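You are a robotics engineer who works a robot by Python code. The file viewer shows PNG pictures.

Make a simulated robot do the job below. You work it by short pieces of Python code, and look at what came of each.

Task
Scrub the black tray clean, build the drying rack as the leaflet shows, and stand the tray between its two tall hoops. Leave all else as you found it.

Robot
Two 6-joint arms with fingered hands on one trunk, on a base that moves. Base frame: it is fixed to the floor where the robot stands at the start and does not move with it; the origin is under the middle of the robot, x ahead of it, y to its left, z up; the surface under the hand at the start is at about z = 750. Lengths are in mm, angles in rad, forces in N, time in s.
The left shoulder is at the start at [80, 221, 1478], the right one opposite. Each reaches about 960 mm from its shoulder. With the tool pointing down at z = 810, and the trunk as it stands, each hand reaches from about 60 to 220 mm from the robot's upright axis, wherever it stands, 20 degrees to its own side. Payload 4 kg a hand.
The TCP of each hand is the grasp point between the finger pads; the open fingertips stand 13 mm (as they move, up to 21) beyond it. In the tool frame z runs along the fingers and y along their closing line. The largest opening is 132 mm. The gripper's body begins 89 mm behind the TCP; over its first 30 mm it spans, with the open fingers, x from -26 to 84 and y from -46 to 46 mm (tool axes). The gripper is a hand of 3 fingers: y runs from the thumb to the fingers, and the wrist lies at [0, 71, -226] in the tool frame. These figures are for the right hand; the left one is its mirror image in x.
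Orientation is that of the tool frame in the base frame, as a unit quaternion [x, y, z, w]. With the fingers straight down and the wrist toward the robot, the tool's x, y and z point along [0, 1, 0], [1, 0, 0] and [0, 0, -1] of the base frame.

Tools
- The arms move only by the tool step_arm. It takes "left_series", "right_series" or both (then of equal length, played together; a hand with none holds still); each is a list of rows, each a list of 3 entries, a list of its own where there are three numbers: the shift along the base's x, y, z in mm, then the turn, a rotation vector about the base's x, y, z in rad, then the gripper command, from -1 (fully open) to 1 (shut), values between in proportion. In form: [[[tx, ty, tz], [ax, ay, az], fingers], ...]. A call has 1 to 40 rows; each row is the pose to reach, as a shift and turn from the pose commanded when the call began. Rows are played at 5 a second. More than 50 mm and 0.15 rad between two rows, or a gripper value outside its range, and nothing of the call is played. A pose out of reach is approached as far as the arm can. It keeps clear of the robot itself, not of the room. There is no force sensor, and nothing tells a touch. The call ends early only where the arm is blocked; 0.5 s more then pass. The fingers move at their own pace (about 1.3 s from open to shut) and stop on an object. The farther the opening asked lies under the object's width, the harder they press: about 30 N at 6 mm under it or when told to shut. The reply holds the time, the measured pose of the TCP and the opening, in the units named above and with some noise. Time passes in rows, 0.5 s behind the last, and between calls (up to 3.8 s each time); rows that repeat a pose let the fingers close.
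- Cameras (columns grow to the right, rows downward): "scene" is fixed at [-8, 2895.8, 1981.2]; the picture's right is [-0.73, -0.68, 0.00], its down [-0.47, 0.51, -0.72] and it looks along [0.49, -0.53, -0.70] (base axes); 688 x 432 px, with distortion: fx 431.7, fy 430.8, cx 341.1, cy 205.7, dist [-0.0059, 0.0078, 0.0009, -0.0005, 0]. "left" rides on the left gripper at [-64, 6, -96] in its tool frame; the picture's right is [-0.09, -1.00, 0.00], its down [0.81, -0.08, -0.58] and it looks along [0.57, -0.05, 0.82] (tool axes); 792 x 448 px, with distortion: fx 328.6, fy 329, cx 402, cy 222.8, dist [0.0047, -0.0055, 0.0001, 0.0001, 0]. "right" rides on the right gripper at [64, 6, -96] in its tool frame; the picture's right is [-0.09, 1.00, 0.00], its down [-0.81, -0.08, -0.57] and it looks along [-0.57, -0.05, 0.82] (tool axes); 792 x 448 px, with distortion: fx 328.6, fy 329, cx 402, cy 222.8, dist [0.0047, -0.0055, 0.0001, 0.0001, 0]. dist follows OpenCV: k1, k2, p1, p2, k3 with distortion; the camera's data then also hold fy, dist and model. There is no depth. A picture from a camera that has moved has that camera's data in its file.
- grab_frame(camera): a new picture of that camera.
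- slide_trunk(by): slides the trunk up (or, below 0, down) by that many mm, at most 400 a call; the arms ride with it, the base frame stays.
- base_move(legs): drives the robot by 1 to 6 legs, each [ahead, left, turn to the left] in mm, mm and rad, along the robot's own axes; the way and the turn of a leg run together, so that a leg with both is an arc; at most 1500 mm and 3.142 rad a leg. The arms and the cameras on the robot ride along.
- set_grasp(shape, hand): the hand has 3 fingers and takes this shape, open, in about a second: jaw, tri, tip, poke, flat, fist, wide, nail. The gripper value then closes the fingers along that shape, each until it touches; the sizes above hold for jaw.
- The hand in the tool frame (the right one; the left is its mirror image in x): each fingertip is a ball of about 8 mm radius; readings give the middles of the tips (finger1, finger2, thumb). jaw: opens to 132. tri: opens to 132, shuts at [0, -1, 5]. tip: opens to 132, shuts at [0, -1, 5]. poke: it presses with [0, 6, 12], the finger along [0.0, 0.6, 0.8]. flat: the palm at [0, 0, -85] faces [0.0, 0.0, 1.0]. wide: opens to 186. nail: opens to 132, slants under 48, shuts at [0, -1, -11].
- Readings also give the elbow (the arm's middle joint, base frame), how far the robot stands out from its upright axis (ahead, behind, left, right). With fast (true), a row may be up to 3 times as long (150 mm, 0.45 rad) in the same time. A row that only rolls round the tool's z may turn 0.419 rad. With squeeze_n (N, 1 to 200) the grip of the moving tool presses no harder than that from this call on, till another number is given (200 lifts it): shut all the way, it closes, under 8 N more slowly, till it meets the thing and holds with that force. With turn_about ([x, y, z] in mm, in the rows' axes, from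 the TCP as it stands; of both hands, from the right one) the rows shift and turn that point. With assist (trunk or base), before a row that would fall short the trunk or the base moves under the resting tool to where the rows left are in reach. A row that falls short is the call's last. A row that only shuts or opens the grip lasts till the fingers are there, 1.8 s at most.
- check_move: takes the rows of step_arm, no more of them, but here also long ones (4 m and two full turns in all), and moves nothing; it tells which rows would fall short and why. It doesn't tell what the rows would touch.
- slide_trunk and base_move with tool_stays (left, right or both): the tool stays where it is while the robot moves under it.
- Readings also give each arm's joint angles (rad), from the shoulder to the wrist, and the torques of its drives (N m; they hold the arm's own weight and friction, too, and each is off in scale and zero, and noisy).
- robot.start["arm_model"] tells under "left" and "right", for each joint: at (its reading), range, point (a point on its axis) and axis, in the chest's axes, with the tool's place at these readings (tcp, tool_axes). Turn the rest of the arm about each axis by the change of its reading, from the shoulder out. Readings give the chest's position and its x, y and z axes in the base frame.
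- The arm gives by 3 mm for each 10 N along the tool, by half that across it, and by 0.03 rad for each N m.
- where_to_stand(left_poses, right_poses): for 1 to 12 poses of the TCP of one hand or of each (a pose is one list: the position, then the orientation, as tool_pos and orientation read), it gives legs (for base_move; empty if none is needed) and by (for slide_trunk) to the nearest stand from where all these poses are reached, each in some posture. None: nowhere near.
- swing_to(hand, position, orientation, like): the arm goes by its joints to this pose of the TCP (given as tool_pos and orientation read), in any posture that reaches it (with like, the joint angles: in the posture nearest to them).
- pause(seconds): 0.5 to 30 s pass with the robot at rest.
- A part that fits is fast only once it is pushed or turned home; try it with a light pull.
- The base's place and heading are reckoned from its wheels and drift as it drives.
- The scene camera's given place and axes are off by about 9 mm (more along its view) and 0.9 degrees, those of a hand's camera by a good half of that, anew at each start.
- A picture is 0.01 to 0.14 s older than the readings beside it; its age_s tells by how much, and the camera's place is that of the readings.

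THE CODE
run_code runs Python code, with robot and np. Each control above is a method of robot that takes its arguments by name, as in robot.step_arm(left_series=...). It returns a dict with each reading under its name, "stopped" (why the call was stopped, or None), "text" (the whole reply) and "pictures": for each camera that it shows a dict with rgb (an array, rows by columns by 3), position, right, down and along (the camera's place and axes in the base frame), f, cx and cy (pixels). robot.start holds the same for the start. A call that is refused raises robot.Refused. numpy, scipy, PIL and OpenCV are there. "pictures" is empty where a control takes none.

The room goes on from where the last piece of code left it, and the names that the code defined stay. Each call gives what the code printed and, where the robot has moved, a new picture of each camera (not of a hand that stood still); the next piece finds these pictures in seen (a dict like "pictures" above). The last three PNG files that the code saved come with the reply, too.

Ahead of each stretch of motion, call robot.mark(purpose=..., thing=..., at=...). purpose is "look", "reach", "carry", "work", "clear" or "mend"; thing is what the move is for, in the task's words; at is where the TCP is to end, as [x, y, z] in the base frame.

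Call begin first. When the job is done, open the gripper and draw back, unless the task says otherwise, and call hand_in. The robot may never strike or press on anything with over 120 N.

Request:
begin()

```text
The code runs in /workdir/runs/start0.
t: 0.0
left_tool_pos: [253.3, 740.8, 943.7]
left_orientation: [0.707, 0.707, -0.002, 0.001]
left_finger_gap: 131.9
left_shape: jaw
left_fingertips: [[-11.8, 74.3, 5.1], [12.3, 74.0, 5.2], [0.5, -74.9, 4.0]]
left_joint angles: [1.134, 0.546, 0.0, 1.121, -0.668, -1.922, -1.288]
left_joint torques: [-0.71, 18.29, -0.3, 6.0, -0.29, -0.4, -0.16]
left_elbow: [175.3, 427.6, 1177.4]
right_tool_pos: [562.1, 72.2, 918.5]
right_orientation: [0.707, 0.707, -0.001, 0.001]
right_finger_gap: 131.9
right_shape: jaw
right_fingertips: [[12.7, 73.4, 4.8], [-11.9, 73.7, 5.1], [-0.2, -74.8, 4.0]]
right_joint angles: [-0.487, 0.784, 0.0, 0.623, 0.34, -2.019, 0.538]
right_joint torques: [-0.58, 28.41, 0.24, 9.6, 0.14, -0.27, -0.23]
right_elbow: [335.6, -85.4, 1238.9]
trunk travel left (down, up): [-730.0, 110.0]
robot x, y, heading: [2.1, 3.0, -0.001]
stands out: [699.0, 290.0, 789.0, 314.0]
chest position: [5.0, 2.6, 1477.8]
chest axes: [[1.0, 0.0, -0.0025], [0.0, 1.0, -0.0022], [0.0025, 0.0022, 1.0]]
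at 0 s; pictures: scene, right, left
```

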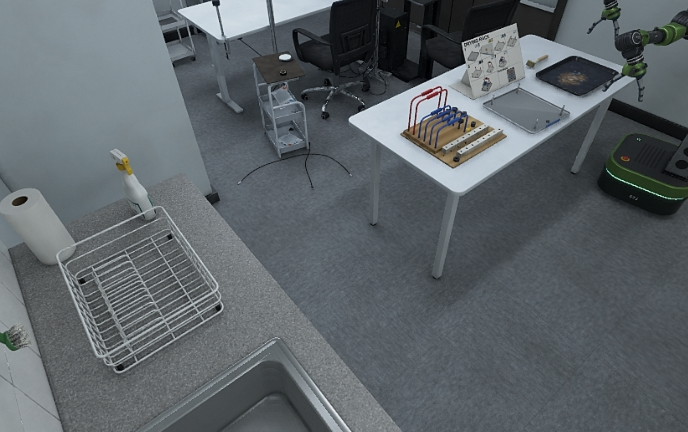

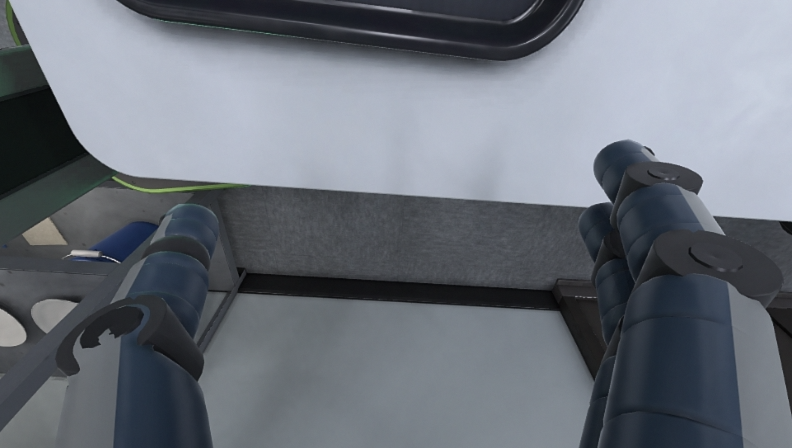

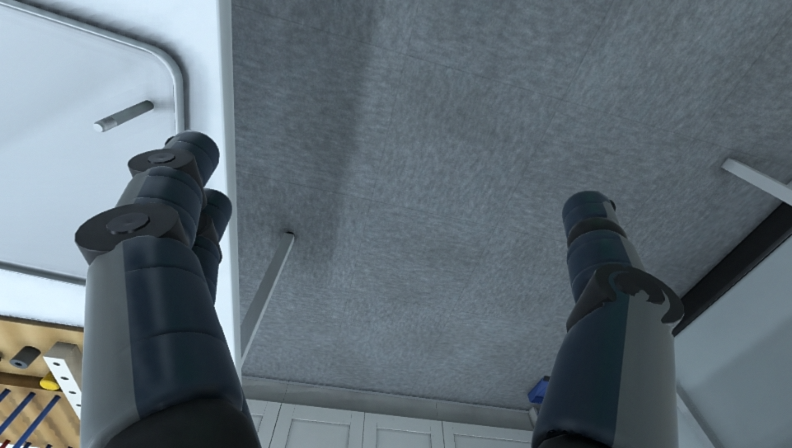

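```python
import json, cv2
from PIL import Image
s=robot.start
print(s.keys())
print(s['arm_model'])
for k,v in s['pictures'].items():
    print(k,{a:b for a,b in v.items() if a!='rgb'})
def save(name,rgb,box=None,z=1):
    im=Image.fromarray(rgb)
    if box: im=im.crop(box)
    im=im.resize((int(im.width*z),int(im.height*z)),Image.LANCZOS)
    im.save(name)
sc=s['pictures']['scene']['rgb']
save('a.png',sc,(380,10,688,200),5)
```

```text
dict_keys(['stopped', 'text', 't', 'left_tool_pos', 'left_orientation', 'left_finger_gap', 'left_shape', 'left_fingertips', 'left_joint angles', 'left_joint torques', 'left_elbow', 'right_tool_pos', 'right_orientation', 'right_finger_gap', 'right_shape', 'right_fingertips', 'right_joint angles', 'right_joint torques', 'right_elbow', 'trunk travel left (down, up)', 'robot x, y, heading', 'stands out', 'chest position', 'chest axes', 'pictures', 'arm_model'])
{'left': {'at': [1.13446, 0.54611, 0.0, 1.12137, -0.66794, -1.92108, -1.28858], 'range': [[-1.8675, 1.8675], [-1.15192, 2.16421], [0.0, 0.0], [0.03491, 2.56563], [-2.86234, 2.86234], [-2.00713, 2.00713], [-3.00197, 3.00197]], 'point': [[76.0, 217.3, 104.4], [76.3, 217.5, 0.8], [101.2, 270.7, -95.1], [173.1, 424.1, -299.2], [220.7, 526.2, -326.1], [318.5, 735.9, -303.0], [273.7, 736.1, -356.8]], 'axis': [[-0.0025, -0.0022, 1.0], [0.9063, -0.4227, 0.0013], [0.0, 0.0, 0.0], [0.9063, -0.4227, 0.0013], [-0.4205, -0.9018, -0.0995], [0.7383, -0.2763, -0.6153], [0.6396, -0.0026, 0.7687]], 'slides': [False, False, False, False, False, False, False], 'tcp': [248.7, 736.7, -528.9], 'tool_axes': [[0.0, 1.0, 0.0034], [1.0, 0.0, 0.0041], [0.0041, 0.0034, -1.0]]}, 'right': {'at': [-0.4866, 0.784, 0.0, 0.62238, 0.34016, -2.01917, 0.53704], 'range': [[-1.8675, 1.8675], [-1.15192, 2.16421], [0.0, 0.0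], [0.03491, 2.56563], [-2.86234, 2.86234], [-2.00713, 2.00713], [-3.00197, 3.00197]], 'point': [[76.0, -224.3, 103.4], [76.3, -224.1, -0.2], [146.7, -186.8, -79.6], [334.7, -87.2, -237.9], [424.8, -39.5, -293.0], [627.7, 67.9, -330.3], [582.9, 68.0, -384.1]], 'axis': [[0.0025, 0.0022, -1.0], [0.4676, -0.8839, -0.0008], [0.0, 0.0, 0.0], [0.4676, -0.8839, -0.0008], [0.8724, 0.4617, -0.1604], [0.3934, -0.8581, -0.3301], [-0.6396, 0.0025, -0.7687]], 'slides': [False, False, False, False, False, False, False], 'tcp': [557.9, 68.6, -556.2], 'tool_axes': [[-0.0001, 1.0, 0.0033], [1.0, 0.0001, 0.0042], [0.0042, 0.0033, -1.0]]}}
scene {'position': array([  -8. , 2895.8, 1981.2]), 'right': array([-0.7342, -0.679 ,  0.    ]), 'down': array([-0.473 ,  0.5114, -0.7174]), 'along': array([ 0.4871, -0.5267, -0.6966]), 'f': 431.7, 'cx': 341.1, 'cy': 205.7, 'fy': 430.8, 'dist': array([-0.0059,  0.0078,  0.0009, -0.0005,  0.    ]), 'model': 'radial', 'age_s': 0.05}
right {'position': array([ 568.1,  135.4, 1015.4]), 'right': array([ 9.958e-01, -9.210e-02, -6.000e-04]), 'down': array([-0.0749, -0.814 ,  0.5761]), 'along': array([-0.0536, -0.5736, -0.8174]), 'f': 328.6, 'cx': 402.0, 'cy': 222.8, 'fy': 329.0, 'dist': array([ 0.0047, -0.0055,  0.0001,  0.0001,  0.    ]), 'model': 'radial', 'age_s': 0.05}
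left {'position': array([ 257.6,  676.8, 1040. ]), 'right': array([-0.9957, -0.0928,  0.0011]), 'down': array([-0.0753,  0.8151,  0.5745]), 'along': array([-0.0542,  0.572 , -0.8185]), 'f': 328.6, 'cx': 402.0, 'cy': 222.8, 'fy': 329.0, 'dist': array([ 0.0047, -0.0055,  0.0001,  0.0001,  0.    ]), 'model': 'radial', 'age_s': 0.035}
at 0 s; pictures: a.png
```

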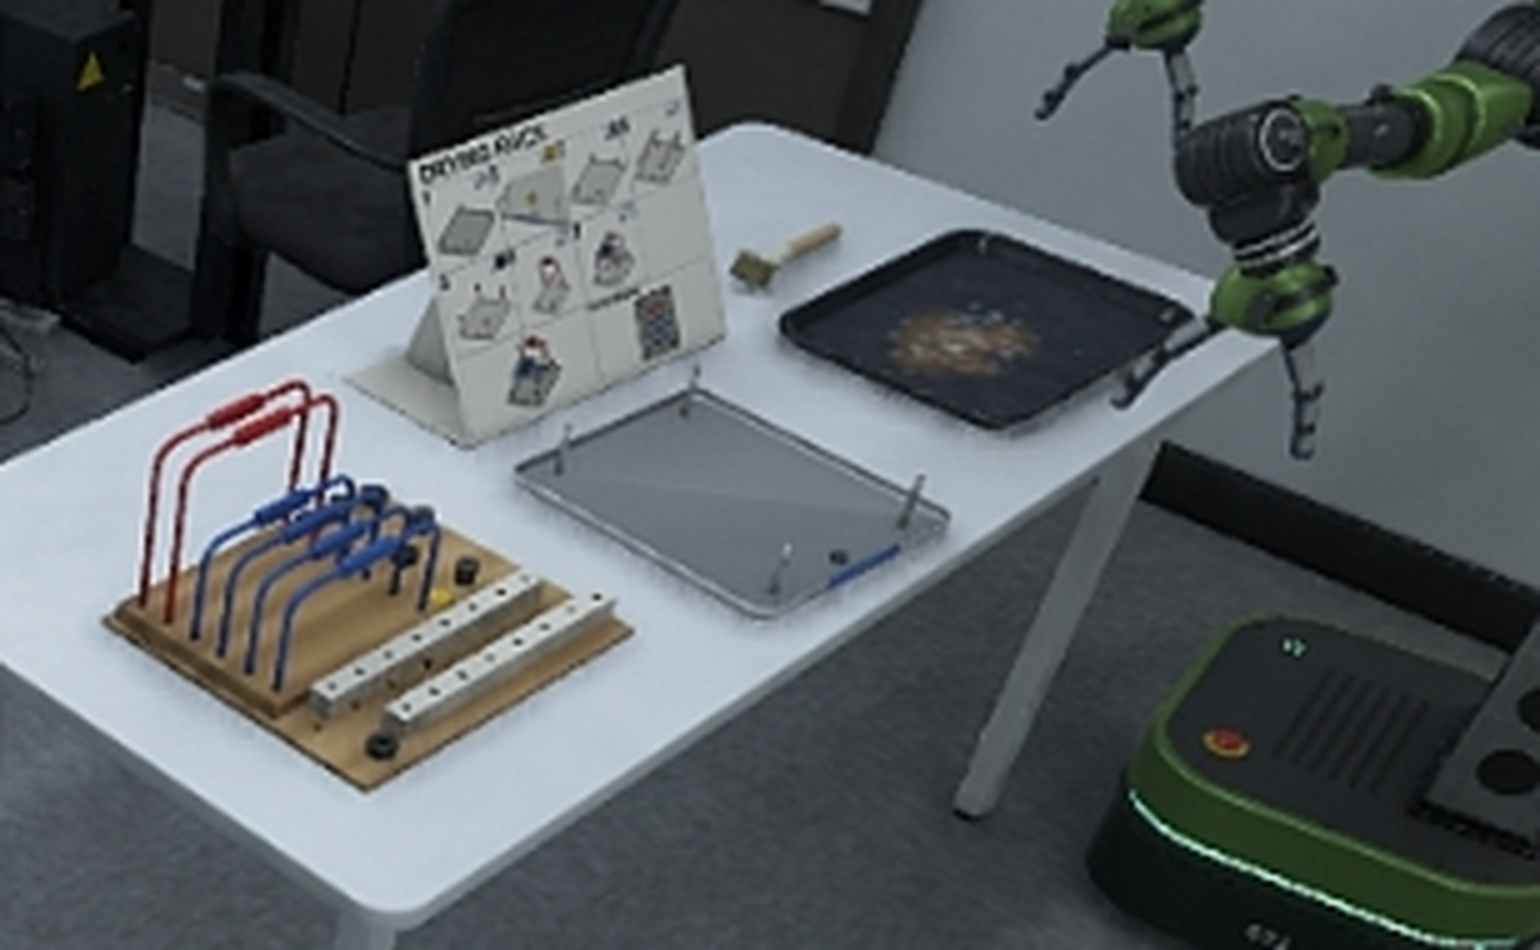

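```python
from scipy.spatial.transform import Rotation as R
def ray(p,u,v):
    K=np.array([[p['f'],0,p['cx']],[0,p['fy'],p['cy']],[0,0,1]])
    n=cv2.undistortPoints(np.array([[[u,v]]],float),K,np.array(p['dist']))[0,0]
    d=n[0]*np.array(p['right'])+n[1]*np.array(p['down'])+np.array(p['along'])
    return np.array(p['position']),d/np.linalg.norm(d)
def onz(p,u,v,z):
    o,d=ray(p,u,v); return o+d*(z-o[2])/d[2]
def proj(p,X):
    X=np.atleast_2d(np.array(X,float))-p['position']
    c=np.stack([X@p['right'],X@p['down'],X@p['along']],1)
    K=np.array([[p['f'],0,p['cx']],[0,p['fy'],p['cy']],[0,0,1]])
    return cv2.projectPoints(c,np.zeros(3),np.zeros(3),K,np.array(p['dist']))[0][:,0]
def tri(obs):
    A=np.zeros((3,3));b=np.zeros(3)
    rs=[ray(*o) for o in obs]
    for o,d in rs:
        M=np.eye(3)-np.outer(d,d);A+=M;b+=M@o
    X=np.linalg.solve(A,b)
    return X,[np.linalg.norm(np.cross(X-o,d)) for o,d in rs]
np.set_printoptions(precision=1,suppress=True)
S=s['pictures']['scene']
def a2(x,y,z=750): return onz(S,380+(x+.5)/5-.5,10+(y+.5)/5-.5,z)
for n,xy in dict(tc1=(385,915),tc2=(755,122),tc3=(1290,330),tray1=(783,325,770),tray2=(985,232,770),tray3=(1195,315,770),tray4=(1003,425,770),stain=(960,340),brushhead=(750,272,765),brushend=(838,232,765),pan1=(515,470,760),pan2=(695,393,760),pan3=(948,518,760),pan4=(765,615,760),board1=(105,623),board2=(365,793),board3=(633,632),leaf1=(470,445),leaf2=(725,340),leaf3=(345,378),post1=(560,470),post2=(686,415),post3=(903,527),post4=(775,595)).items():
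    print(n,a2(*xy))
print(onz(s['pictures']['left'],235,130,750),onz(s['pictures']['right'],400,195,750),onz(s['pictures']['right'],100,160,750))
# average many scene frames
fr=[robot.grab_frame(camera='scene')['pictures']['scene']['rgb'].astype(float) for i in range(10)]
av=np.mean(fr,0).astype(np.uint8)
save('a.png',av,(440,15,540,110),12)
save('b.png',av,(395,80,515,175),12)
```

```text
tc1 [ 548.4 1574.5  750. ]
tc2 [1052.7 -198.8  750. ]
tc3 [313.1 -57.3 750. ]
tray1 [749.9 384.4 770. ]
tray2 [671.4 -24.3 770. ]
tray3 [402.3  27.4 770. ]
tray4 [470.5 439.9 770. ]
stain [592.1 235.4 750. ]
brushhead [842.8 271.1 765. ]
brushend [810.6  90.5 765. ]
pan1 [823.7 874.2 760. ]
pan2 [758.1 586.3 760. ]
pan3 [443.  650.8 760. ]
pan4 [504.9 949.8 760. ]
board1 [ 982.2 1391.9  750. ]
board2 [ 649.3 1445.6  750. ]
board3 [ 591.5 1050.3  750. ]
leaf1 [893.5 844.4 750. ]
leaf2 [796.4 425.4 750. ]
leaf3 [1076.5  810.4  750. ]
post1 [794.6 824.3 750. ]
post2 [748.9 620.7 750. ]
post3 [474.3 681.9 750. ]
post4 [517.3 893.6 750. ]
[397.3 791.9 750. ] [551.8 -19.1 750. ] [294.7  39.9 750. ]
at 0 s; pictures: a.png, b.png
```

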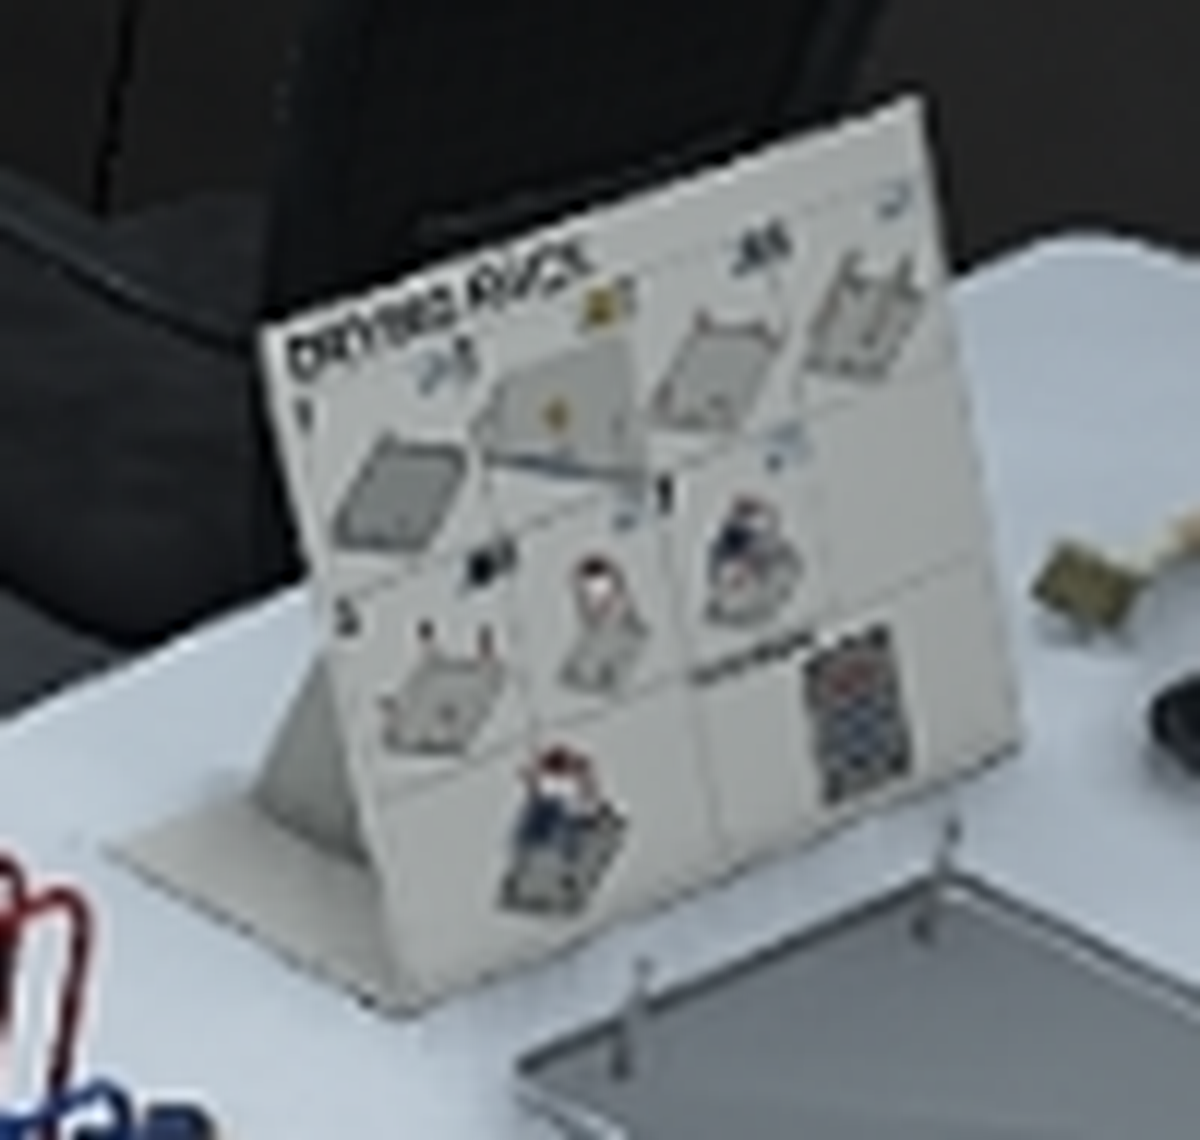

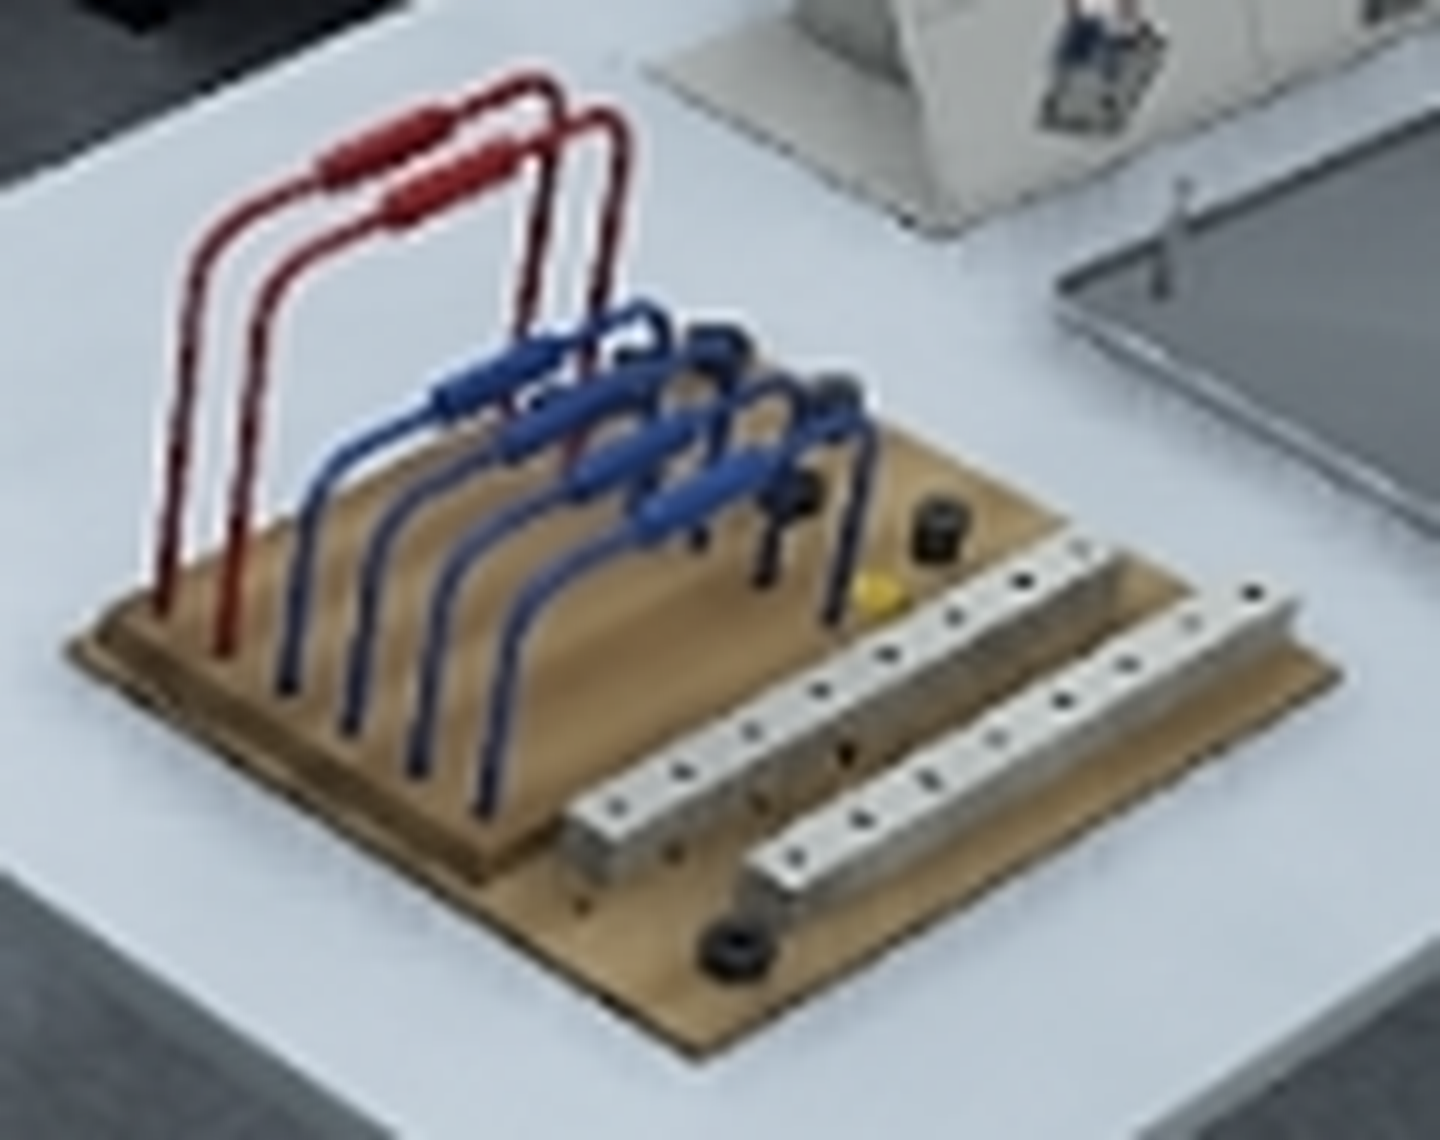

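```python
from scipy.optimize import least_squares
AM=s['arm_model']
last=dict(s)
def upd(r):
    for k,v in r.items():
        if k not in('pictures',): last[k]=v
    return r
def fk_chest(h,q):
    m=AM[h]; Rm=np.eye(3); t=np.zeros(3); pts=[]
    for i in range(7):
        p=np.array(m['point'][i]); pts.append(Rm@p+t)
        a=np.array(m['axis'][i])
        if np.linalg.norm(a)<.5: continue
        Ri=R.from_rotvec(a/np.linalg.norm(a)*(q[i]-m['at'][i])).as_matrix()
        t=t+Rm@(p-Ri@p); Rm=Rm@Ri
    return Rm@np.array(m['tcp'])+t, Rm@np.array(m['tool_axes']).T, pts
def chest(): return np.array(last['chest position'],float), np.array(last['chest axes']).T
def fk(h,q,ch=None):
    cp,cR=ch or chest(); p,Rm,pts=fk_chest(h,q)
    return cp+cR@p,cR@Rm,[cp+cR@x for x in pts]
idx=[0,1,3,4,5,6]
def ik(h,p,Rm,q0,ch=None):
    rg=np.array(AM[h]['range'])[idx]
    def full(x):
        q=np.zeros(7);q[idx]=x;return q
    def f(x):
        pp,RR,_=fk(h,full(x),ch)
        return np.r_[pp-p,300*R.from_matrix(RR@Rm.T).as_rotvec()]
    x0=np.clip(np.array(q0)[idx],rg[:,0]+1e-3,rg[:,1]-1e-3)
    r=least_squares(f,x0,bounds=(rg[:,0],rg[:,1]),xtol=1e-5,ftol=1e-6,max_nfev=40)
    return full(r.x),np.linalg.norm(r.fun)
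def allik(h,p,Rm,ch=None,n=14):
    rg=np.array(AM[h]['range']); out=[]; rs=np.random.RandomState(0)
    for i in range(n):
        q0=rs.uniform(rg[:,0],rg[:,1]); q0[0]=np.array(last[h+'_joint angles'])[0]*rs.rand();q0[1]=.6;q0[3]=1
        q,e=ik(h,np.array(p,float),Rm,q0,ch)
        if e<1.5 and not any(np.abs(q-o).max()<.05 for o in out): out.append(q)
    return out
def pose(h): return np.array(last[h+'_tool_pos'],float),R.from_quat(last[h+'_orientation']).as_matrix()
def Rdown(xdeg,tilt_x=0,tilt_y=0):
    # tool x heading xdeg; tilt about tool y (tilt_x>0: fingers lean toward tool +x), about tool x (tilt_y>0: toward tool +y)
    a=np.radians(xdeg); x=np.array([np.cos(a),np.sin(a),0]); z=np.array([0,0,-1.]); y=np.cross(z,x)
    return np.stack([x,y,z],1)@R.from_euler('y',tilt_x,degrees=True).as_matrix()@R.from_euler('x',-tilt_y,degrees=True).as_matrix()
np.set_printoptions(precision=2,suppress=True)
for h in('left','right'): print(fk(h,s[h+'_joint angles'])[:2],pose(h))
for dz in (0,-150):
  ch=(chest()[0]+[0,0,dz],chest()[1])
  for h,p in(('left',[600,300,800]),('right',[600,-100,800])):
    for a in range(-180,180,45):
        print(dz,h,a,[list(np.round(q[idx],2)) for q in allik(h,p,Rdown(a),ch,8)])
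```

```text
(array([252.49, 737.79, 946.5 ]), array([[-0.,  1.,  0.],
       [ 1.,  0.,  0.],
       [ 0.,  0., -1.]])) (array([253.3, 740.8, 943.7]), array([[-0.,  1., -0.],
       [ 1., -0., -0.],
       [-0., -0., -1.]]))
(array([561.62,  70.16, 920.21]), array([[ 0.,  1.,  0.],
       [ 1., -0.,  0.],
       [ 0.,  0., -1.]])) (array([562.1,  72.2, 918.5]), array([[ 0.,  1.,  0.],
       [ 1.,  0., -0.],
       [-0.,  0., -1.]]))
0 left -180 [[np.float64(0.28), np.float64(0.57), np.float64(0.64), np.float64(-2.47), np.float64(1.47), np.float64(-2.02)], [np.float64(0.28), np.float64(0.57), np.float64(0.64), np.float64(0.67), np.float64(-1.47), np.float64(1.13)]]
0 left -135 [[np.float64(0.27), np.float64(0.34), np.float64(1.01), np.float64(-2.45), np.float64(1.07), np.float64(-1.31)], [np.float64(0.27), np.float64(0.34), np.float64(1.01), np.float64(0.69), np.float64(-1.08), np.float64(1.83)]]
0 left -90 [[np.float64(0.18), np.float64(0.24), np.float64(1.16), np.float64(0.17), np.float64(-0.71), np.float64(2.87)]]
0 left -45 [[np.float64(0.06), np.float64(0.28), np.float64(1.09), np.float64(-0.57), np.float64(-0.9), np.float64(-2.17)], [np.float64(0.06), np.float64(0.28), np.float64(1.09), np.float64(2.57), np.float64(0.9), np.float64(0.97)]]
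0 left 0 [[np.float64(0.02), np.float64(0.46), np.float64(0.82), np.float64(-0.72), np.float64(-1.34), np.float64(-1.39)], [np.float64(0.02), np.float64(0.46), np.float64(0.82), np.float64(2.42), np.float64(1.34), np.float64(1.75)]]
0 left 45 []
0 left 90 []
0 left 135 []
0 right -180 [[np.float64(-0.35), np.float64(0.66), np.float64(0.48), np.float64(-0.65), np.float64(-1.45), np.float64(-1.03)], [np.float64(-0.35), np.float64(0.66), np.float64(0.48), np.float64(2.49), np.float64(1.45), np.float64(2.11)]]
0 right -135 [[np.float64(-0.35), np.float64(0.39), np.float64(0.94), np.float64(-0.71), np.float64(-1.11), np.float64(-1.75)], [np.float64(-0.35), np.float64(0.39), np.float64(0.94), np.float64(2.43), np.float64(1.11), np.float64(1.39)]]
0 right -90 [[np.float64(-0.27), np.float64(0.27), np.float64(1.12), np.float64(-0.26), np.float64(-0.72), np.float64(-2.74)]]
0 right -45 [[np.float64(-0.15), np.float64(0.3), np.float64(1.07), np.float64(-2.61), np.float64(0.85), np.float64(-0.88)], [np.float64(-0.15), np.float64(0.3), np.float64(1.07), np.float64(0.53), np.float64(-0.85), np.float64(2.26)]]
0 right 0 [[np.float64(-0.1), np.float64(0.47), np.float64(0.8), np.float64(-2.41), np.float64(1.28), np.float64(-1.69)], [np.float64(-0.1), np.float64(0.47), np.float64(0.8), np.float64(0.73), np.float64(-1.28), np.float64(1.45)]]
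0 right 45 []
0 right 90 []
0 right 135 []
-150 left -180 [[np.float64(0.28), np.float64(0.45), np.float64(1.29), np.float64(-2.44), np.float64(1.88), np.float64(-1.68)], [np.float64(0.28), np.float64(0.45), np.float64(1.29), np.float64(0.7), np.float64(-1.88), np.float64(1.46)]]
-150 left -135 [[np.float64(0.27), np.float64(0.29), np.float64(1.52), np.float64(-2.54), np.float64(1.45), np.float64(-1.02)], [np.float64(0.27), np.float64(0.29), np.float64(1.52), np.float64(0.6), np.float64(-1.45), np.float64(2.12)]]
-150 left -90 [[np.float64(0.18), np.float64(0.21), np.float64(1.64), np.float64(0.12), np.float64(-1.16), np.float64(2.96)]]
-150 left -45 [[np.float64(0.06), np.float64(0.25), np.float64(1.58), np.float64(-0.46), np.float64(-1.3), np.float64(-2.42)], [np.float64(0.06), np.float64(0.25), np.float64(1.58), np.float64(2.69), np.float64(1.3), np.float64(0.72)]]
-150 left 0 [[np.float64(0.02), np.float64(0.39), np.float64(1.39), np.float64(-0.71), np.float64(-1.71), np.float64(-1.71)], [np.float64(0.02), np.float64(0.39), np.float64(1.39), np.float64(2.44), np.float64(1.71), np.float64(1.43)]]
-150 left 45 []
-150 left 90 []
-150 left 135 []
-150 right -180 [[np.float64(-0.35), np.float64(0.49), np.float64(1.23), np.float64(-0.69), np.float64(-1.91), np.float64(-1.39)], [np.float64(-0.35), np.float64(0.49), np.float64(1.23), np.float64(2.45), np.float64(1.91), np.float64(1.75)]]
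-150 right -135 [[np.float64(-0.35), np.float64(0.33), np.float64(1.47), np.float64(-0.63), np.float64(-1.48), np.float64(-2.05)], [np.float64(-0.35), np.float64(0.33), np.float64(1.47), np.float64(2.52), np.float64(1.48), np.float64(1.09)]]
-150 right -90 [[np.float64(-0.27), np.float64(0.23), np.float64(1.6), np.float64(-0.18), np.float64(-1.16), np.float64(-2.86)]]
-150 right -45 [[np.float64(-0.15), np.float64(0.26), np.float64(1.57), np.float64(-2.73), np.float64(1.26), np.float64(-0.65)], [np.float64(-0.15), np.float64(0.26), np.float64(1.57), np.float64(0.41), np.float64(-1.26), np.float64(2.5)]]
-150 right 0 [[np.float64(-0.1), np.float64(0.39), np.float64(1.38), np.float64(-2.44), np.float64(1.66), np.float64(-1.37)], [np.float64(-0.1), np.float64(0.39), np.float64(1.38), np.float64(0.7), np.float64(-1.66), np.float64(1.77)]]
-150 right 45 []
-150 right 90 []
-150 right 135 []
at 0 s; pictures: none, as the robot has not moved
```

```python
from scipy.spatial.transform import Slerp
grip={'left':-1.,'right':-1.}
shots=[]
def rows_for(h,wps,step=40,astep=.12,n=None,ease=True):
    # wps: list of (pos,R,grip)
    p0,R0=pose(h); P=[p0];Q=[R0];G=[grip[h]]
    for w in wps:
        P.append(np.array(w[0],float) if w[0] is not None else P[-1]);Q.append(w[1] if w[1] is not None else Q[-1]);G.append(w[2] if len(w)>2 and w[2] is not None else G[-1])
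    L=[max(np.linalg.norm(P[i+1]-P[i])/step,R.from_matrix(Q[i+1]@Q[i].T).magnitude()/astep,.5) for i in range(len(wps))]
    cum=np.r_[0,np.cumsum(L)]
    N=n or int(np.ceil(cum[-1]))+(1 if ease and cum[-1]>2 else 0)
    u=np.arange(1,N+1)/N
    if ease and N>3:
        w=np.ones(N);w[0]=.6;w[-1]=.45;u=np.cumsum(w)/w.sum()
    sl=Slerp(cum,R.from_matrix(np.array(Q)));rows=[]
    for t in np.clip(u*cum[-1],0,cum[-1]):
        p=np.array([np.interp(t,cum,np.array(P)[:,k]) for k in range(3)])
        rows.append([list(map(float,p-p0)),list(map(float,(sl(t)*R.from_matrix(R0).inv()).as_rotvec())),float(np.interp(t,cum,G))])
    return rows
def series(left=None,right=None,**kw):
    d={h:rows_for(h,w,**kw) for h,w in(('left',left),('right',right)) if w}
    if len(d)==2 and 'n' not in kw:
        n=max(len(v) for v in d.values())
        d={h:rows_for(h,w,n=n,**kw) for h,w in(('left',left),('right',right))}
    return {h+'_series':v for h,v in d.items()}
def hd(Rm): return np.degrees(np.arctan2(Rm[1,0],Rm[0,0]))
def rep(hs=('left','right')):
    for h in hs:
        p,Rm=pose(h); print(h,p,'head %.1f'%hd(Rm),'z',np.round(Rm[:,2],3).tolist(),'gap',last[h+'_finger_gap'],'q',last[h+'_joint angles'],'tq',last[h+'_joint torques'])
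def play(d,quiet=False,**kw):
    r=upd(robot.step_arm(**d,**kw))
    for k,v in d.items(): grip[k[:-7]]=v[-1][2]
    if r['stopped']: print('STOPPED',r['stopped'],r['text'][:600])
    if not quiet: rep([k[:-7] for k in d])
    return r
def go(left=None,right=None,squeeze_n=None,quiet=False,**kw):
    return play(series(left,right,**kw),quiet,**({'squeeze_n':squeeze_n} if squeeze_n else {}))
def chk(left=None,right=None,**kw):
    d=series(left,right,**kw); print({k:len(v) for k,v in d.items()}); print(robot.check_move(**d)['text'])
def snap(c,n=4):
    rs=[robot.grab_frame(camera=c) for i in range(n)]
    ps=[r['pictures'][c] for r in rs]
    p=dict(ps[-1]); p['rgb']=np.mean([x['rgb'].astype(float) for x in ps],0).round().astype(np.uint8)
    for k in('position','right','down','along'): p[k]=np.mean([x[k] for x in ps],0)
    p['cam']=c
    if c!='scene':
        rr=[r for r in rs if c+'_tool_pos' in r]
        if rr:
            p['tp']=np.mean([r[c+'_tool_pos'] for r in rr],0); p['tR']=R.from_quat([r[c+'_orientation'] for r in rr]).mean().as_matrix()
            p['tips']=np.mean([r[c+'_fingertips'] for r in rr],0)
            upd(rr[-1])
    shots.append(p); p['id']=len(shots)-1
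    return p
r=robot.grab_frame(camera='left');print(r.keys())
L0=snap('left');R0=snap('right');S=snap('scene',8)
chk(left=[([480,740,1010],Rdown(30,15)),([660,690,1000],Rdown(-12,30))],right=[([560,90,1000],Rdown(170,0))])
```

```text
dict_keys(['stopped', 'text', 'taken', 'pictures'])
{'left_series': 17, 'right_series': 17}
right hand would fall short: row 2, 3, 4, 5, 6, 7, 8, 9, 10, 11, 12, 13, 14, 15, 16, 17 (row 2: joint 5 at its end (1 is at the shoulder); short by 7.0 mm and 0.087 rad; the last pose is in reach with the trunk moved by 100.0 mm; with assist the robot looks for a place from which the rows are in reach)
left fingertips at the last pose, as now bent (base frame): [[636.0, 618.0, 992.0], [656.0, 614.0, 1004.0], [677.0, 762.0, 998.0]]
right fingertips at the last pose, as now bent (base frame): [[560.0, 164.0, 996.0], [583.0, 160.0, 996.0], [546.0, 15.0, 997.0]]
at 0 s; pictures: scene
```

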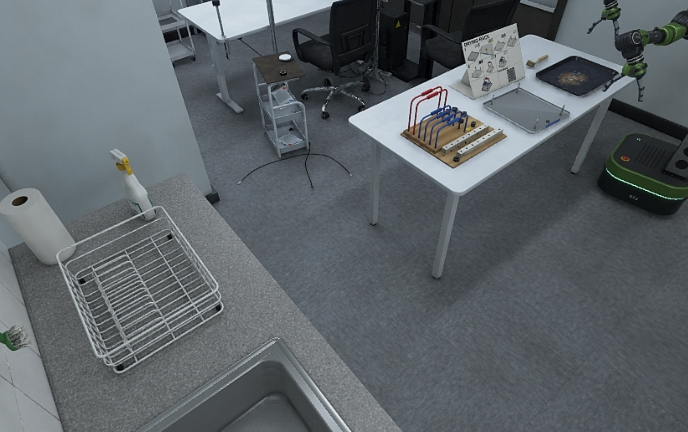

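```python
LW=[([480,740,1000],Rdown(30,15)),([670,690,985],Rdown(-12,30))]
RW=[([565,72,915],Rdown(130)),([600,90,970],Rdown(175,0))]
chk(left=LW,right=RW)
print(L0['position'],R0['position'],L0['right'],R0['right'])
```

```text
{'left_series': 17, 'right_series': 17}
every row is in reach
left fingertips at the last pose, as now bent (base frame): [[646.0, 618.0, 977.0], [666.0, 614.0, 989.0], [687.0, 762.0, 983.0]]
right fingertips at the last pose, as now bent (base frame): [[593.0, 164.0, 966.0], [617.0, 162.0, 966.0], [592.0, 15.0, 967.0]]
[ 257.6  676.8 1040. ] [ 568.1  135.4 1015.4] [-1.   -0.09  0.  ] [ 1.   -0.09 -0.  ]
at 0 s; pictures: scene
```

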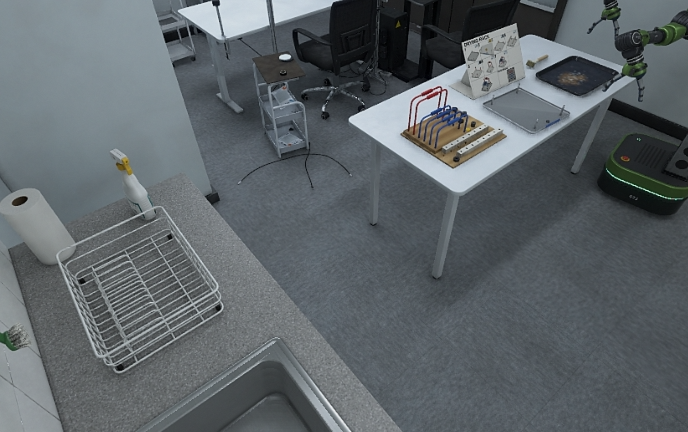

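```python
def snap(c,n=4):
    ps=[robot.grab_frame(camera=c)['pictures'][c] for i in range(n)]
    p=dict(ps[-1]); p['rgb']=np.mean([x['rgb'].astype(float) for x in ps],0).round().astype(np.uint8)
    for k in('position','right','down','along'): p[k]=np.mean([x[k] for x in ps],0)
    p['cam']=c
    if c!='scene': p['tp'],p['tR']=pose(c); p['tips']=np.array(last[c+'_fingertips']); p['base']=last['robot x, y, heading']
    shots.append(p); p['id']=len(shots)-1
    return p
for p,c in((L0,'left'),(R0,'right')): p['tp'],p['tR']=pose(c); p['tips']=np.array(last[c+'_fingertips'])
robot.mark(purpose='look',thing='leaflet',at=[670,690,985])
r=go(left=LW,right=RW)
L1=snap('left');R1=snap('right')
save('a.png',L1['rgb'][::-1,::-1],None,2)
```

```text
left [670.4 689.4 986.5] head -12.2 z [0.491, -0.101, -0.866] gap 131.9 q [0.738, 0.745, 0.0, 0.806, -0.096, -0.705, -2.281] tq [-0.73, 21.41, -0.08, 6.21, 0.23, 0.4, -0.06]
right [597.9  89.2 972. ] head 174.6 z [-0.008, 0.002, -1.0] gap 131.9 q [-0.627, 0.85, 0.0, 0.656, -0.545, -1.955, -0.946] tq [-0.71, 29.32, 0.17, 9.87, -0.3, -0.2, -0.22]
at 5 s; pictures: scene, right, left, a.png
```

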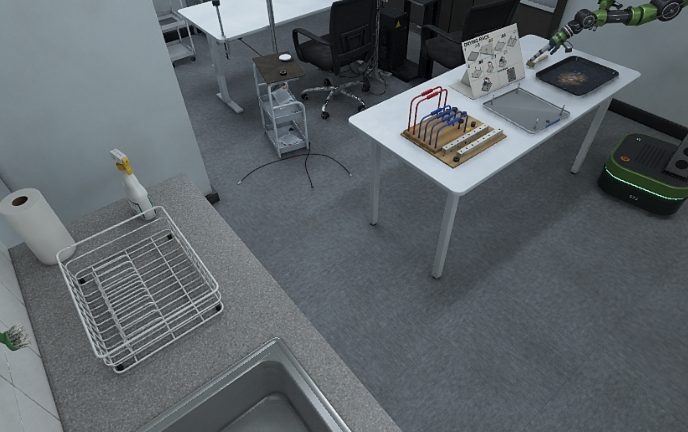

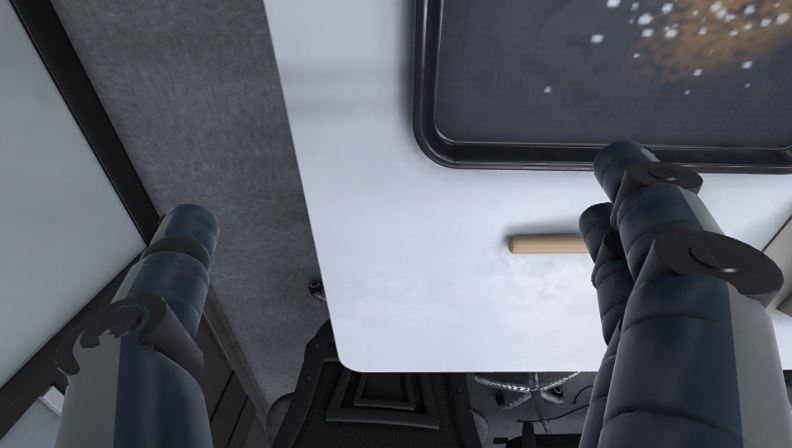

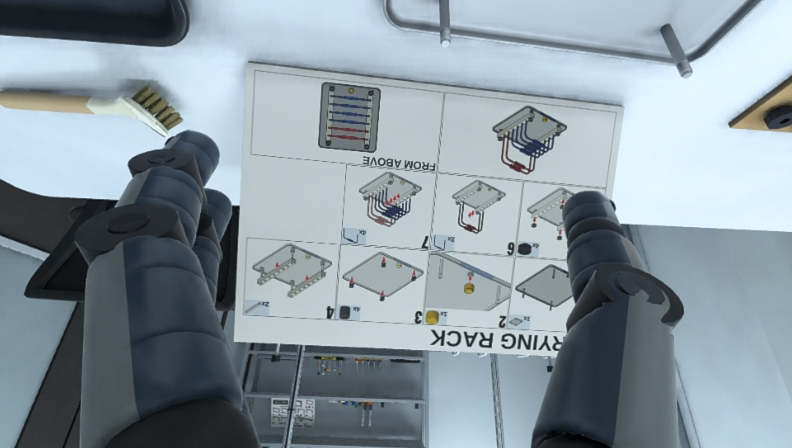

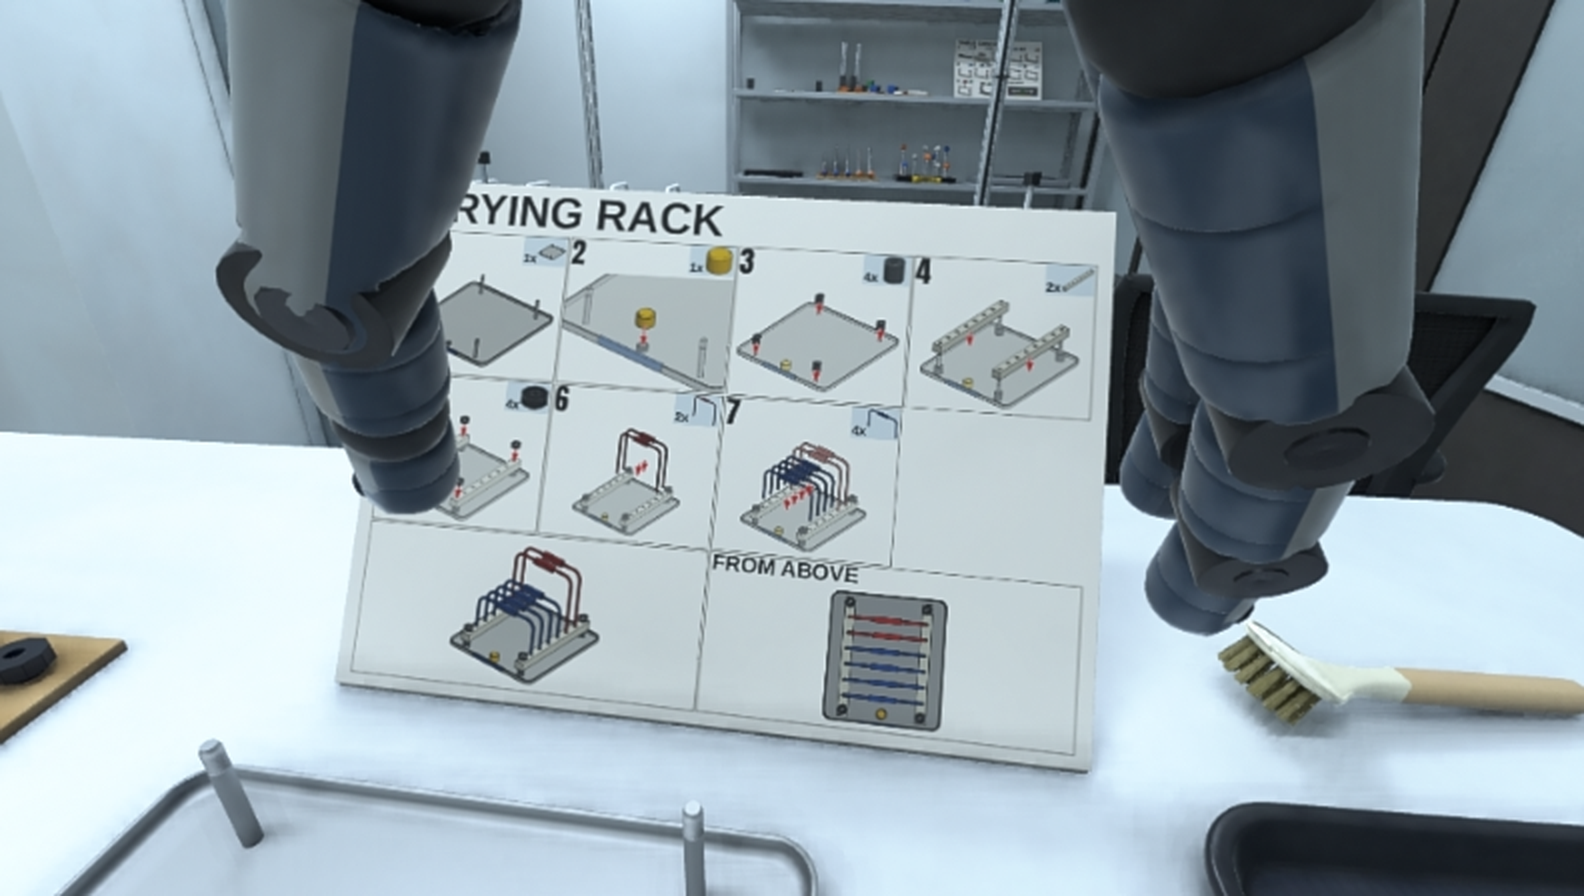

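```python
im=L1['rgb'][::-1,::-1]
save('a.png',im,(200,110,560,285),5)
save('b.png',im,(200,260,520,380),5)
save('c.png',im,(590,290,792,380),7)
```

```text
at 5 s; pictures: a.png, b.png, c.png
```

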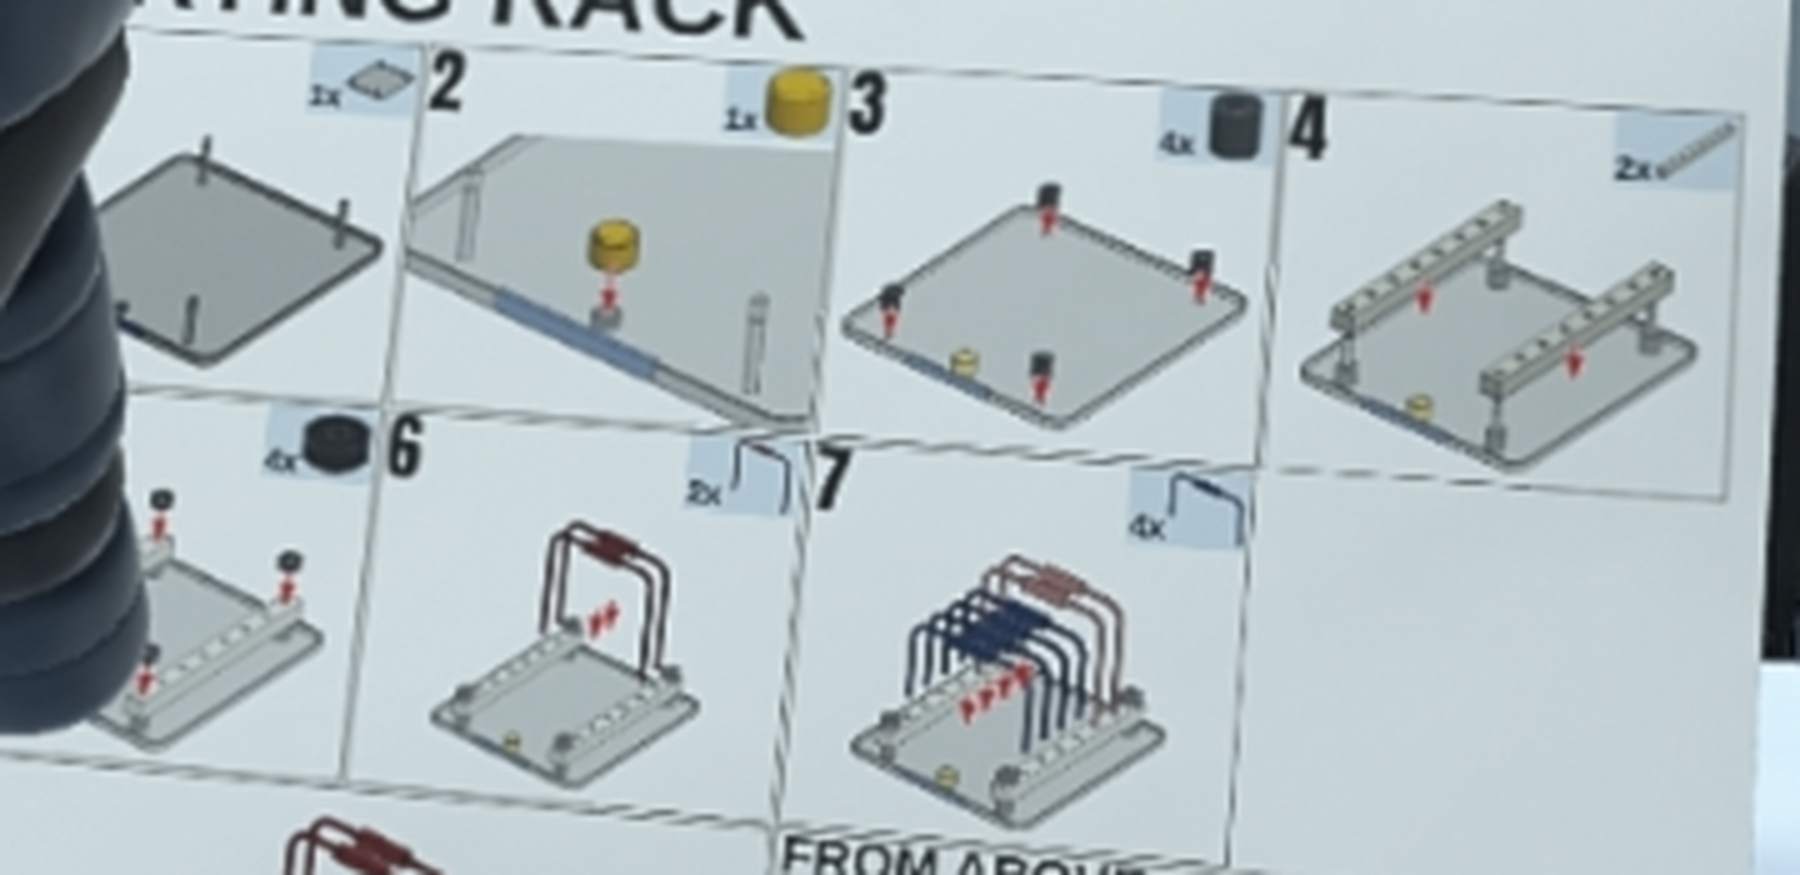

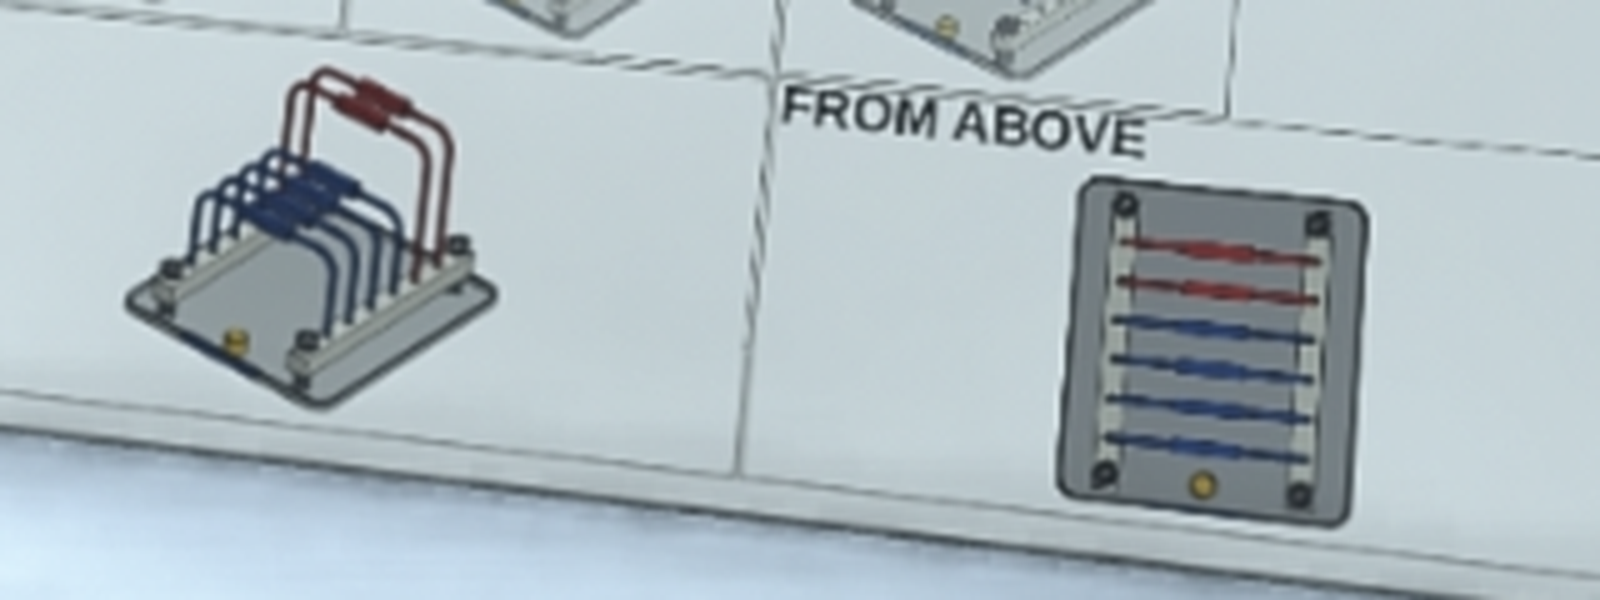

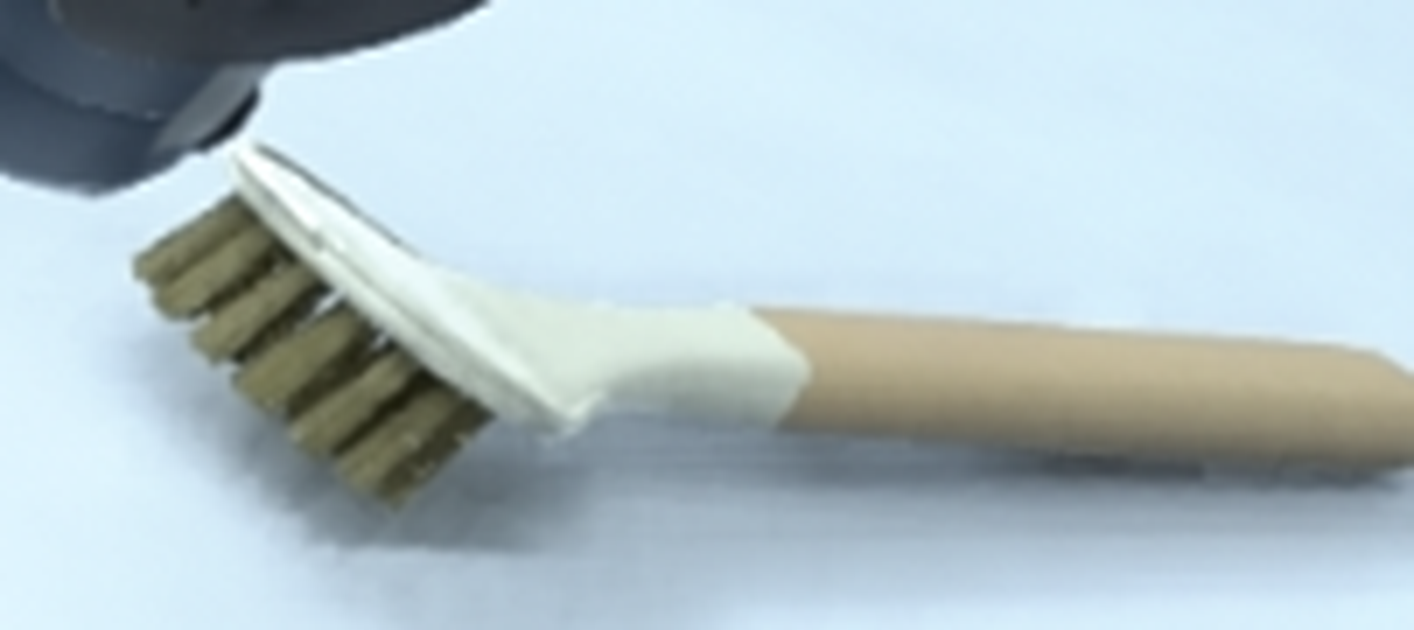

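```python
print('end',onz(R1,509,244,760),onz(L1,0,98,760))
print('handle',onz(R1,580,243,765),'neck',onz(L1,88,105,770))
def Lf(x,y): return 791-(590+(x+.5)/7-.5),447-(290+(y+.5)/7-.5)
for n,xy in dict(tip=(240,150),heel=(565,430),br_front=(135,265),br_back=(395,505),neck=(780,370)).items():
    print(n,[onz(L1,*Lf(*xy),z) for z in (750,770,790)])
print('tray R1',onz(R1,413,10,772),onz(R1,413,120,772),onz(R1,470,169,772),onz(R1,780,174,772))
print('tray R0',onz(R0,170,22,772),onz(R0,480,59,772),onz(R0,583,0,772))
print('tray L1',onz(L1,188,10,772),onz(L1,150,46,772),onz(L1,5,36,772))
print('posts',onz(L1,665,30,753),onz(L1,686,73,810),onz(L1,445,42,810))
print('leaf',onz(L1,248,62,750),onz(L1,622,106,750))
print('stain',onz(R1,735,20,753),onz(R1,640,60,753),onz(R1,548,90,753))
save('a.png',R1['rgb'],(400,0,792,270),4)
```

```text
end [800.27 182.46 760.  ] [791.3 176.4 760. ]
handle [809.66 262.98 765.  ] neck [803.75 292.72 770.  ]
tip [array([884.92, 318.44, 750.  ]), array([862.84, 345.27, 770.  ]), array([840.76, 372.09, 790.  ])]
heel [array([812.07, 318.81, 750.  ]), array([795.06, 345.61, 770.  ]), array([778.04, 372.41, 790.  ])]
br_front [array([856.25, 365.1 , 750.  ]), array([836.16, 388.68, 770.  ]), array([816.07, 412.26, 790.  ])]
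br_back [array([800.14, 363.18, 750.  ]), array([783.95, 386.89, 770.  ]), array([767.77, 410.61, 790.  ])]
neck [array([821.01, 265.38, 750.  ]), array([803.38, 295.89, 770.  ]), array([785.74, 326.4 , 790.  ])]
tray R1 [546.91 108.07 772.  ] [629.24  94.31 772.  ] [687.26 141.69 772.  ] [749.21 446.   772.  ]
tray R0 [419.98 133.01 772.  ] [616.55  93.41 772.  ] [678.   120.65 772.  ]
tray L1 [713.79 494.19 772.  ] [740.7  433.68 772.  ] [715.83 303.02 772.  ]
posts [785.09 896.   753.  ] [781.27 894.   810.  ] [735.69 704.36 810.  ]
leaf [782.57 501.28 750.  ] [879.07 902.19 750.  ]
stain [602.28 367.74 753.  ] [619.92 296.82 753.  ] [630.83 219.61 753.  ]
at 5 s; pictures: a.png
```

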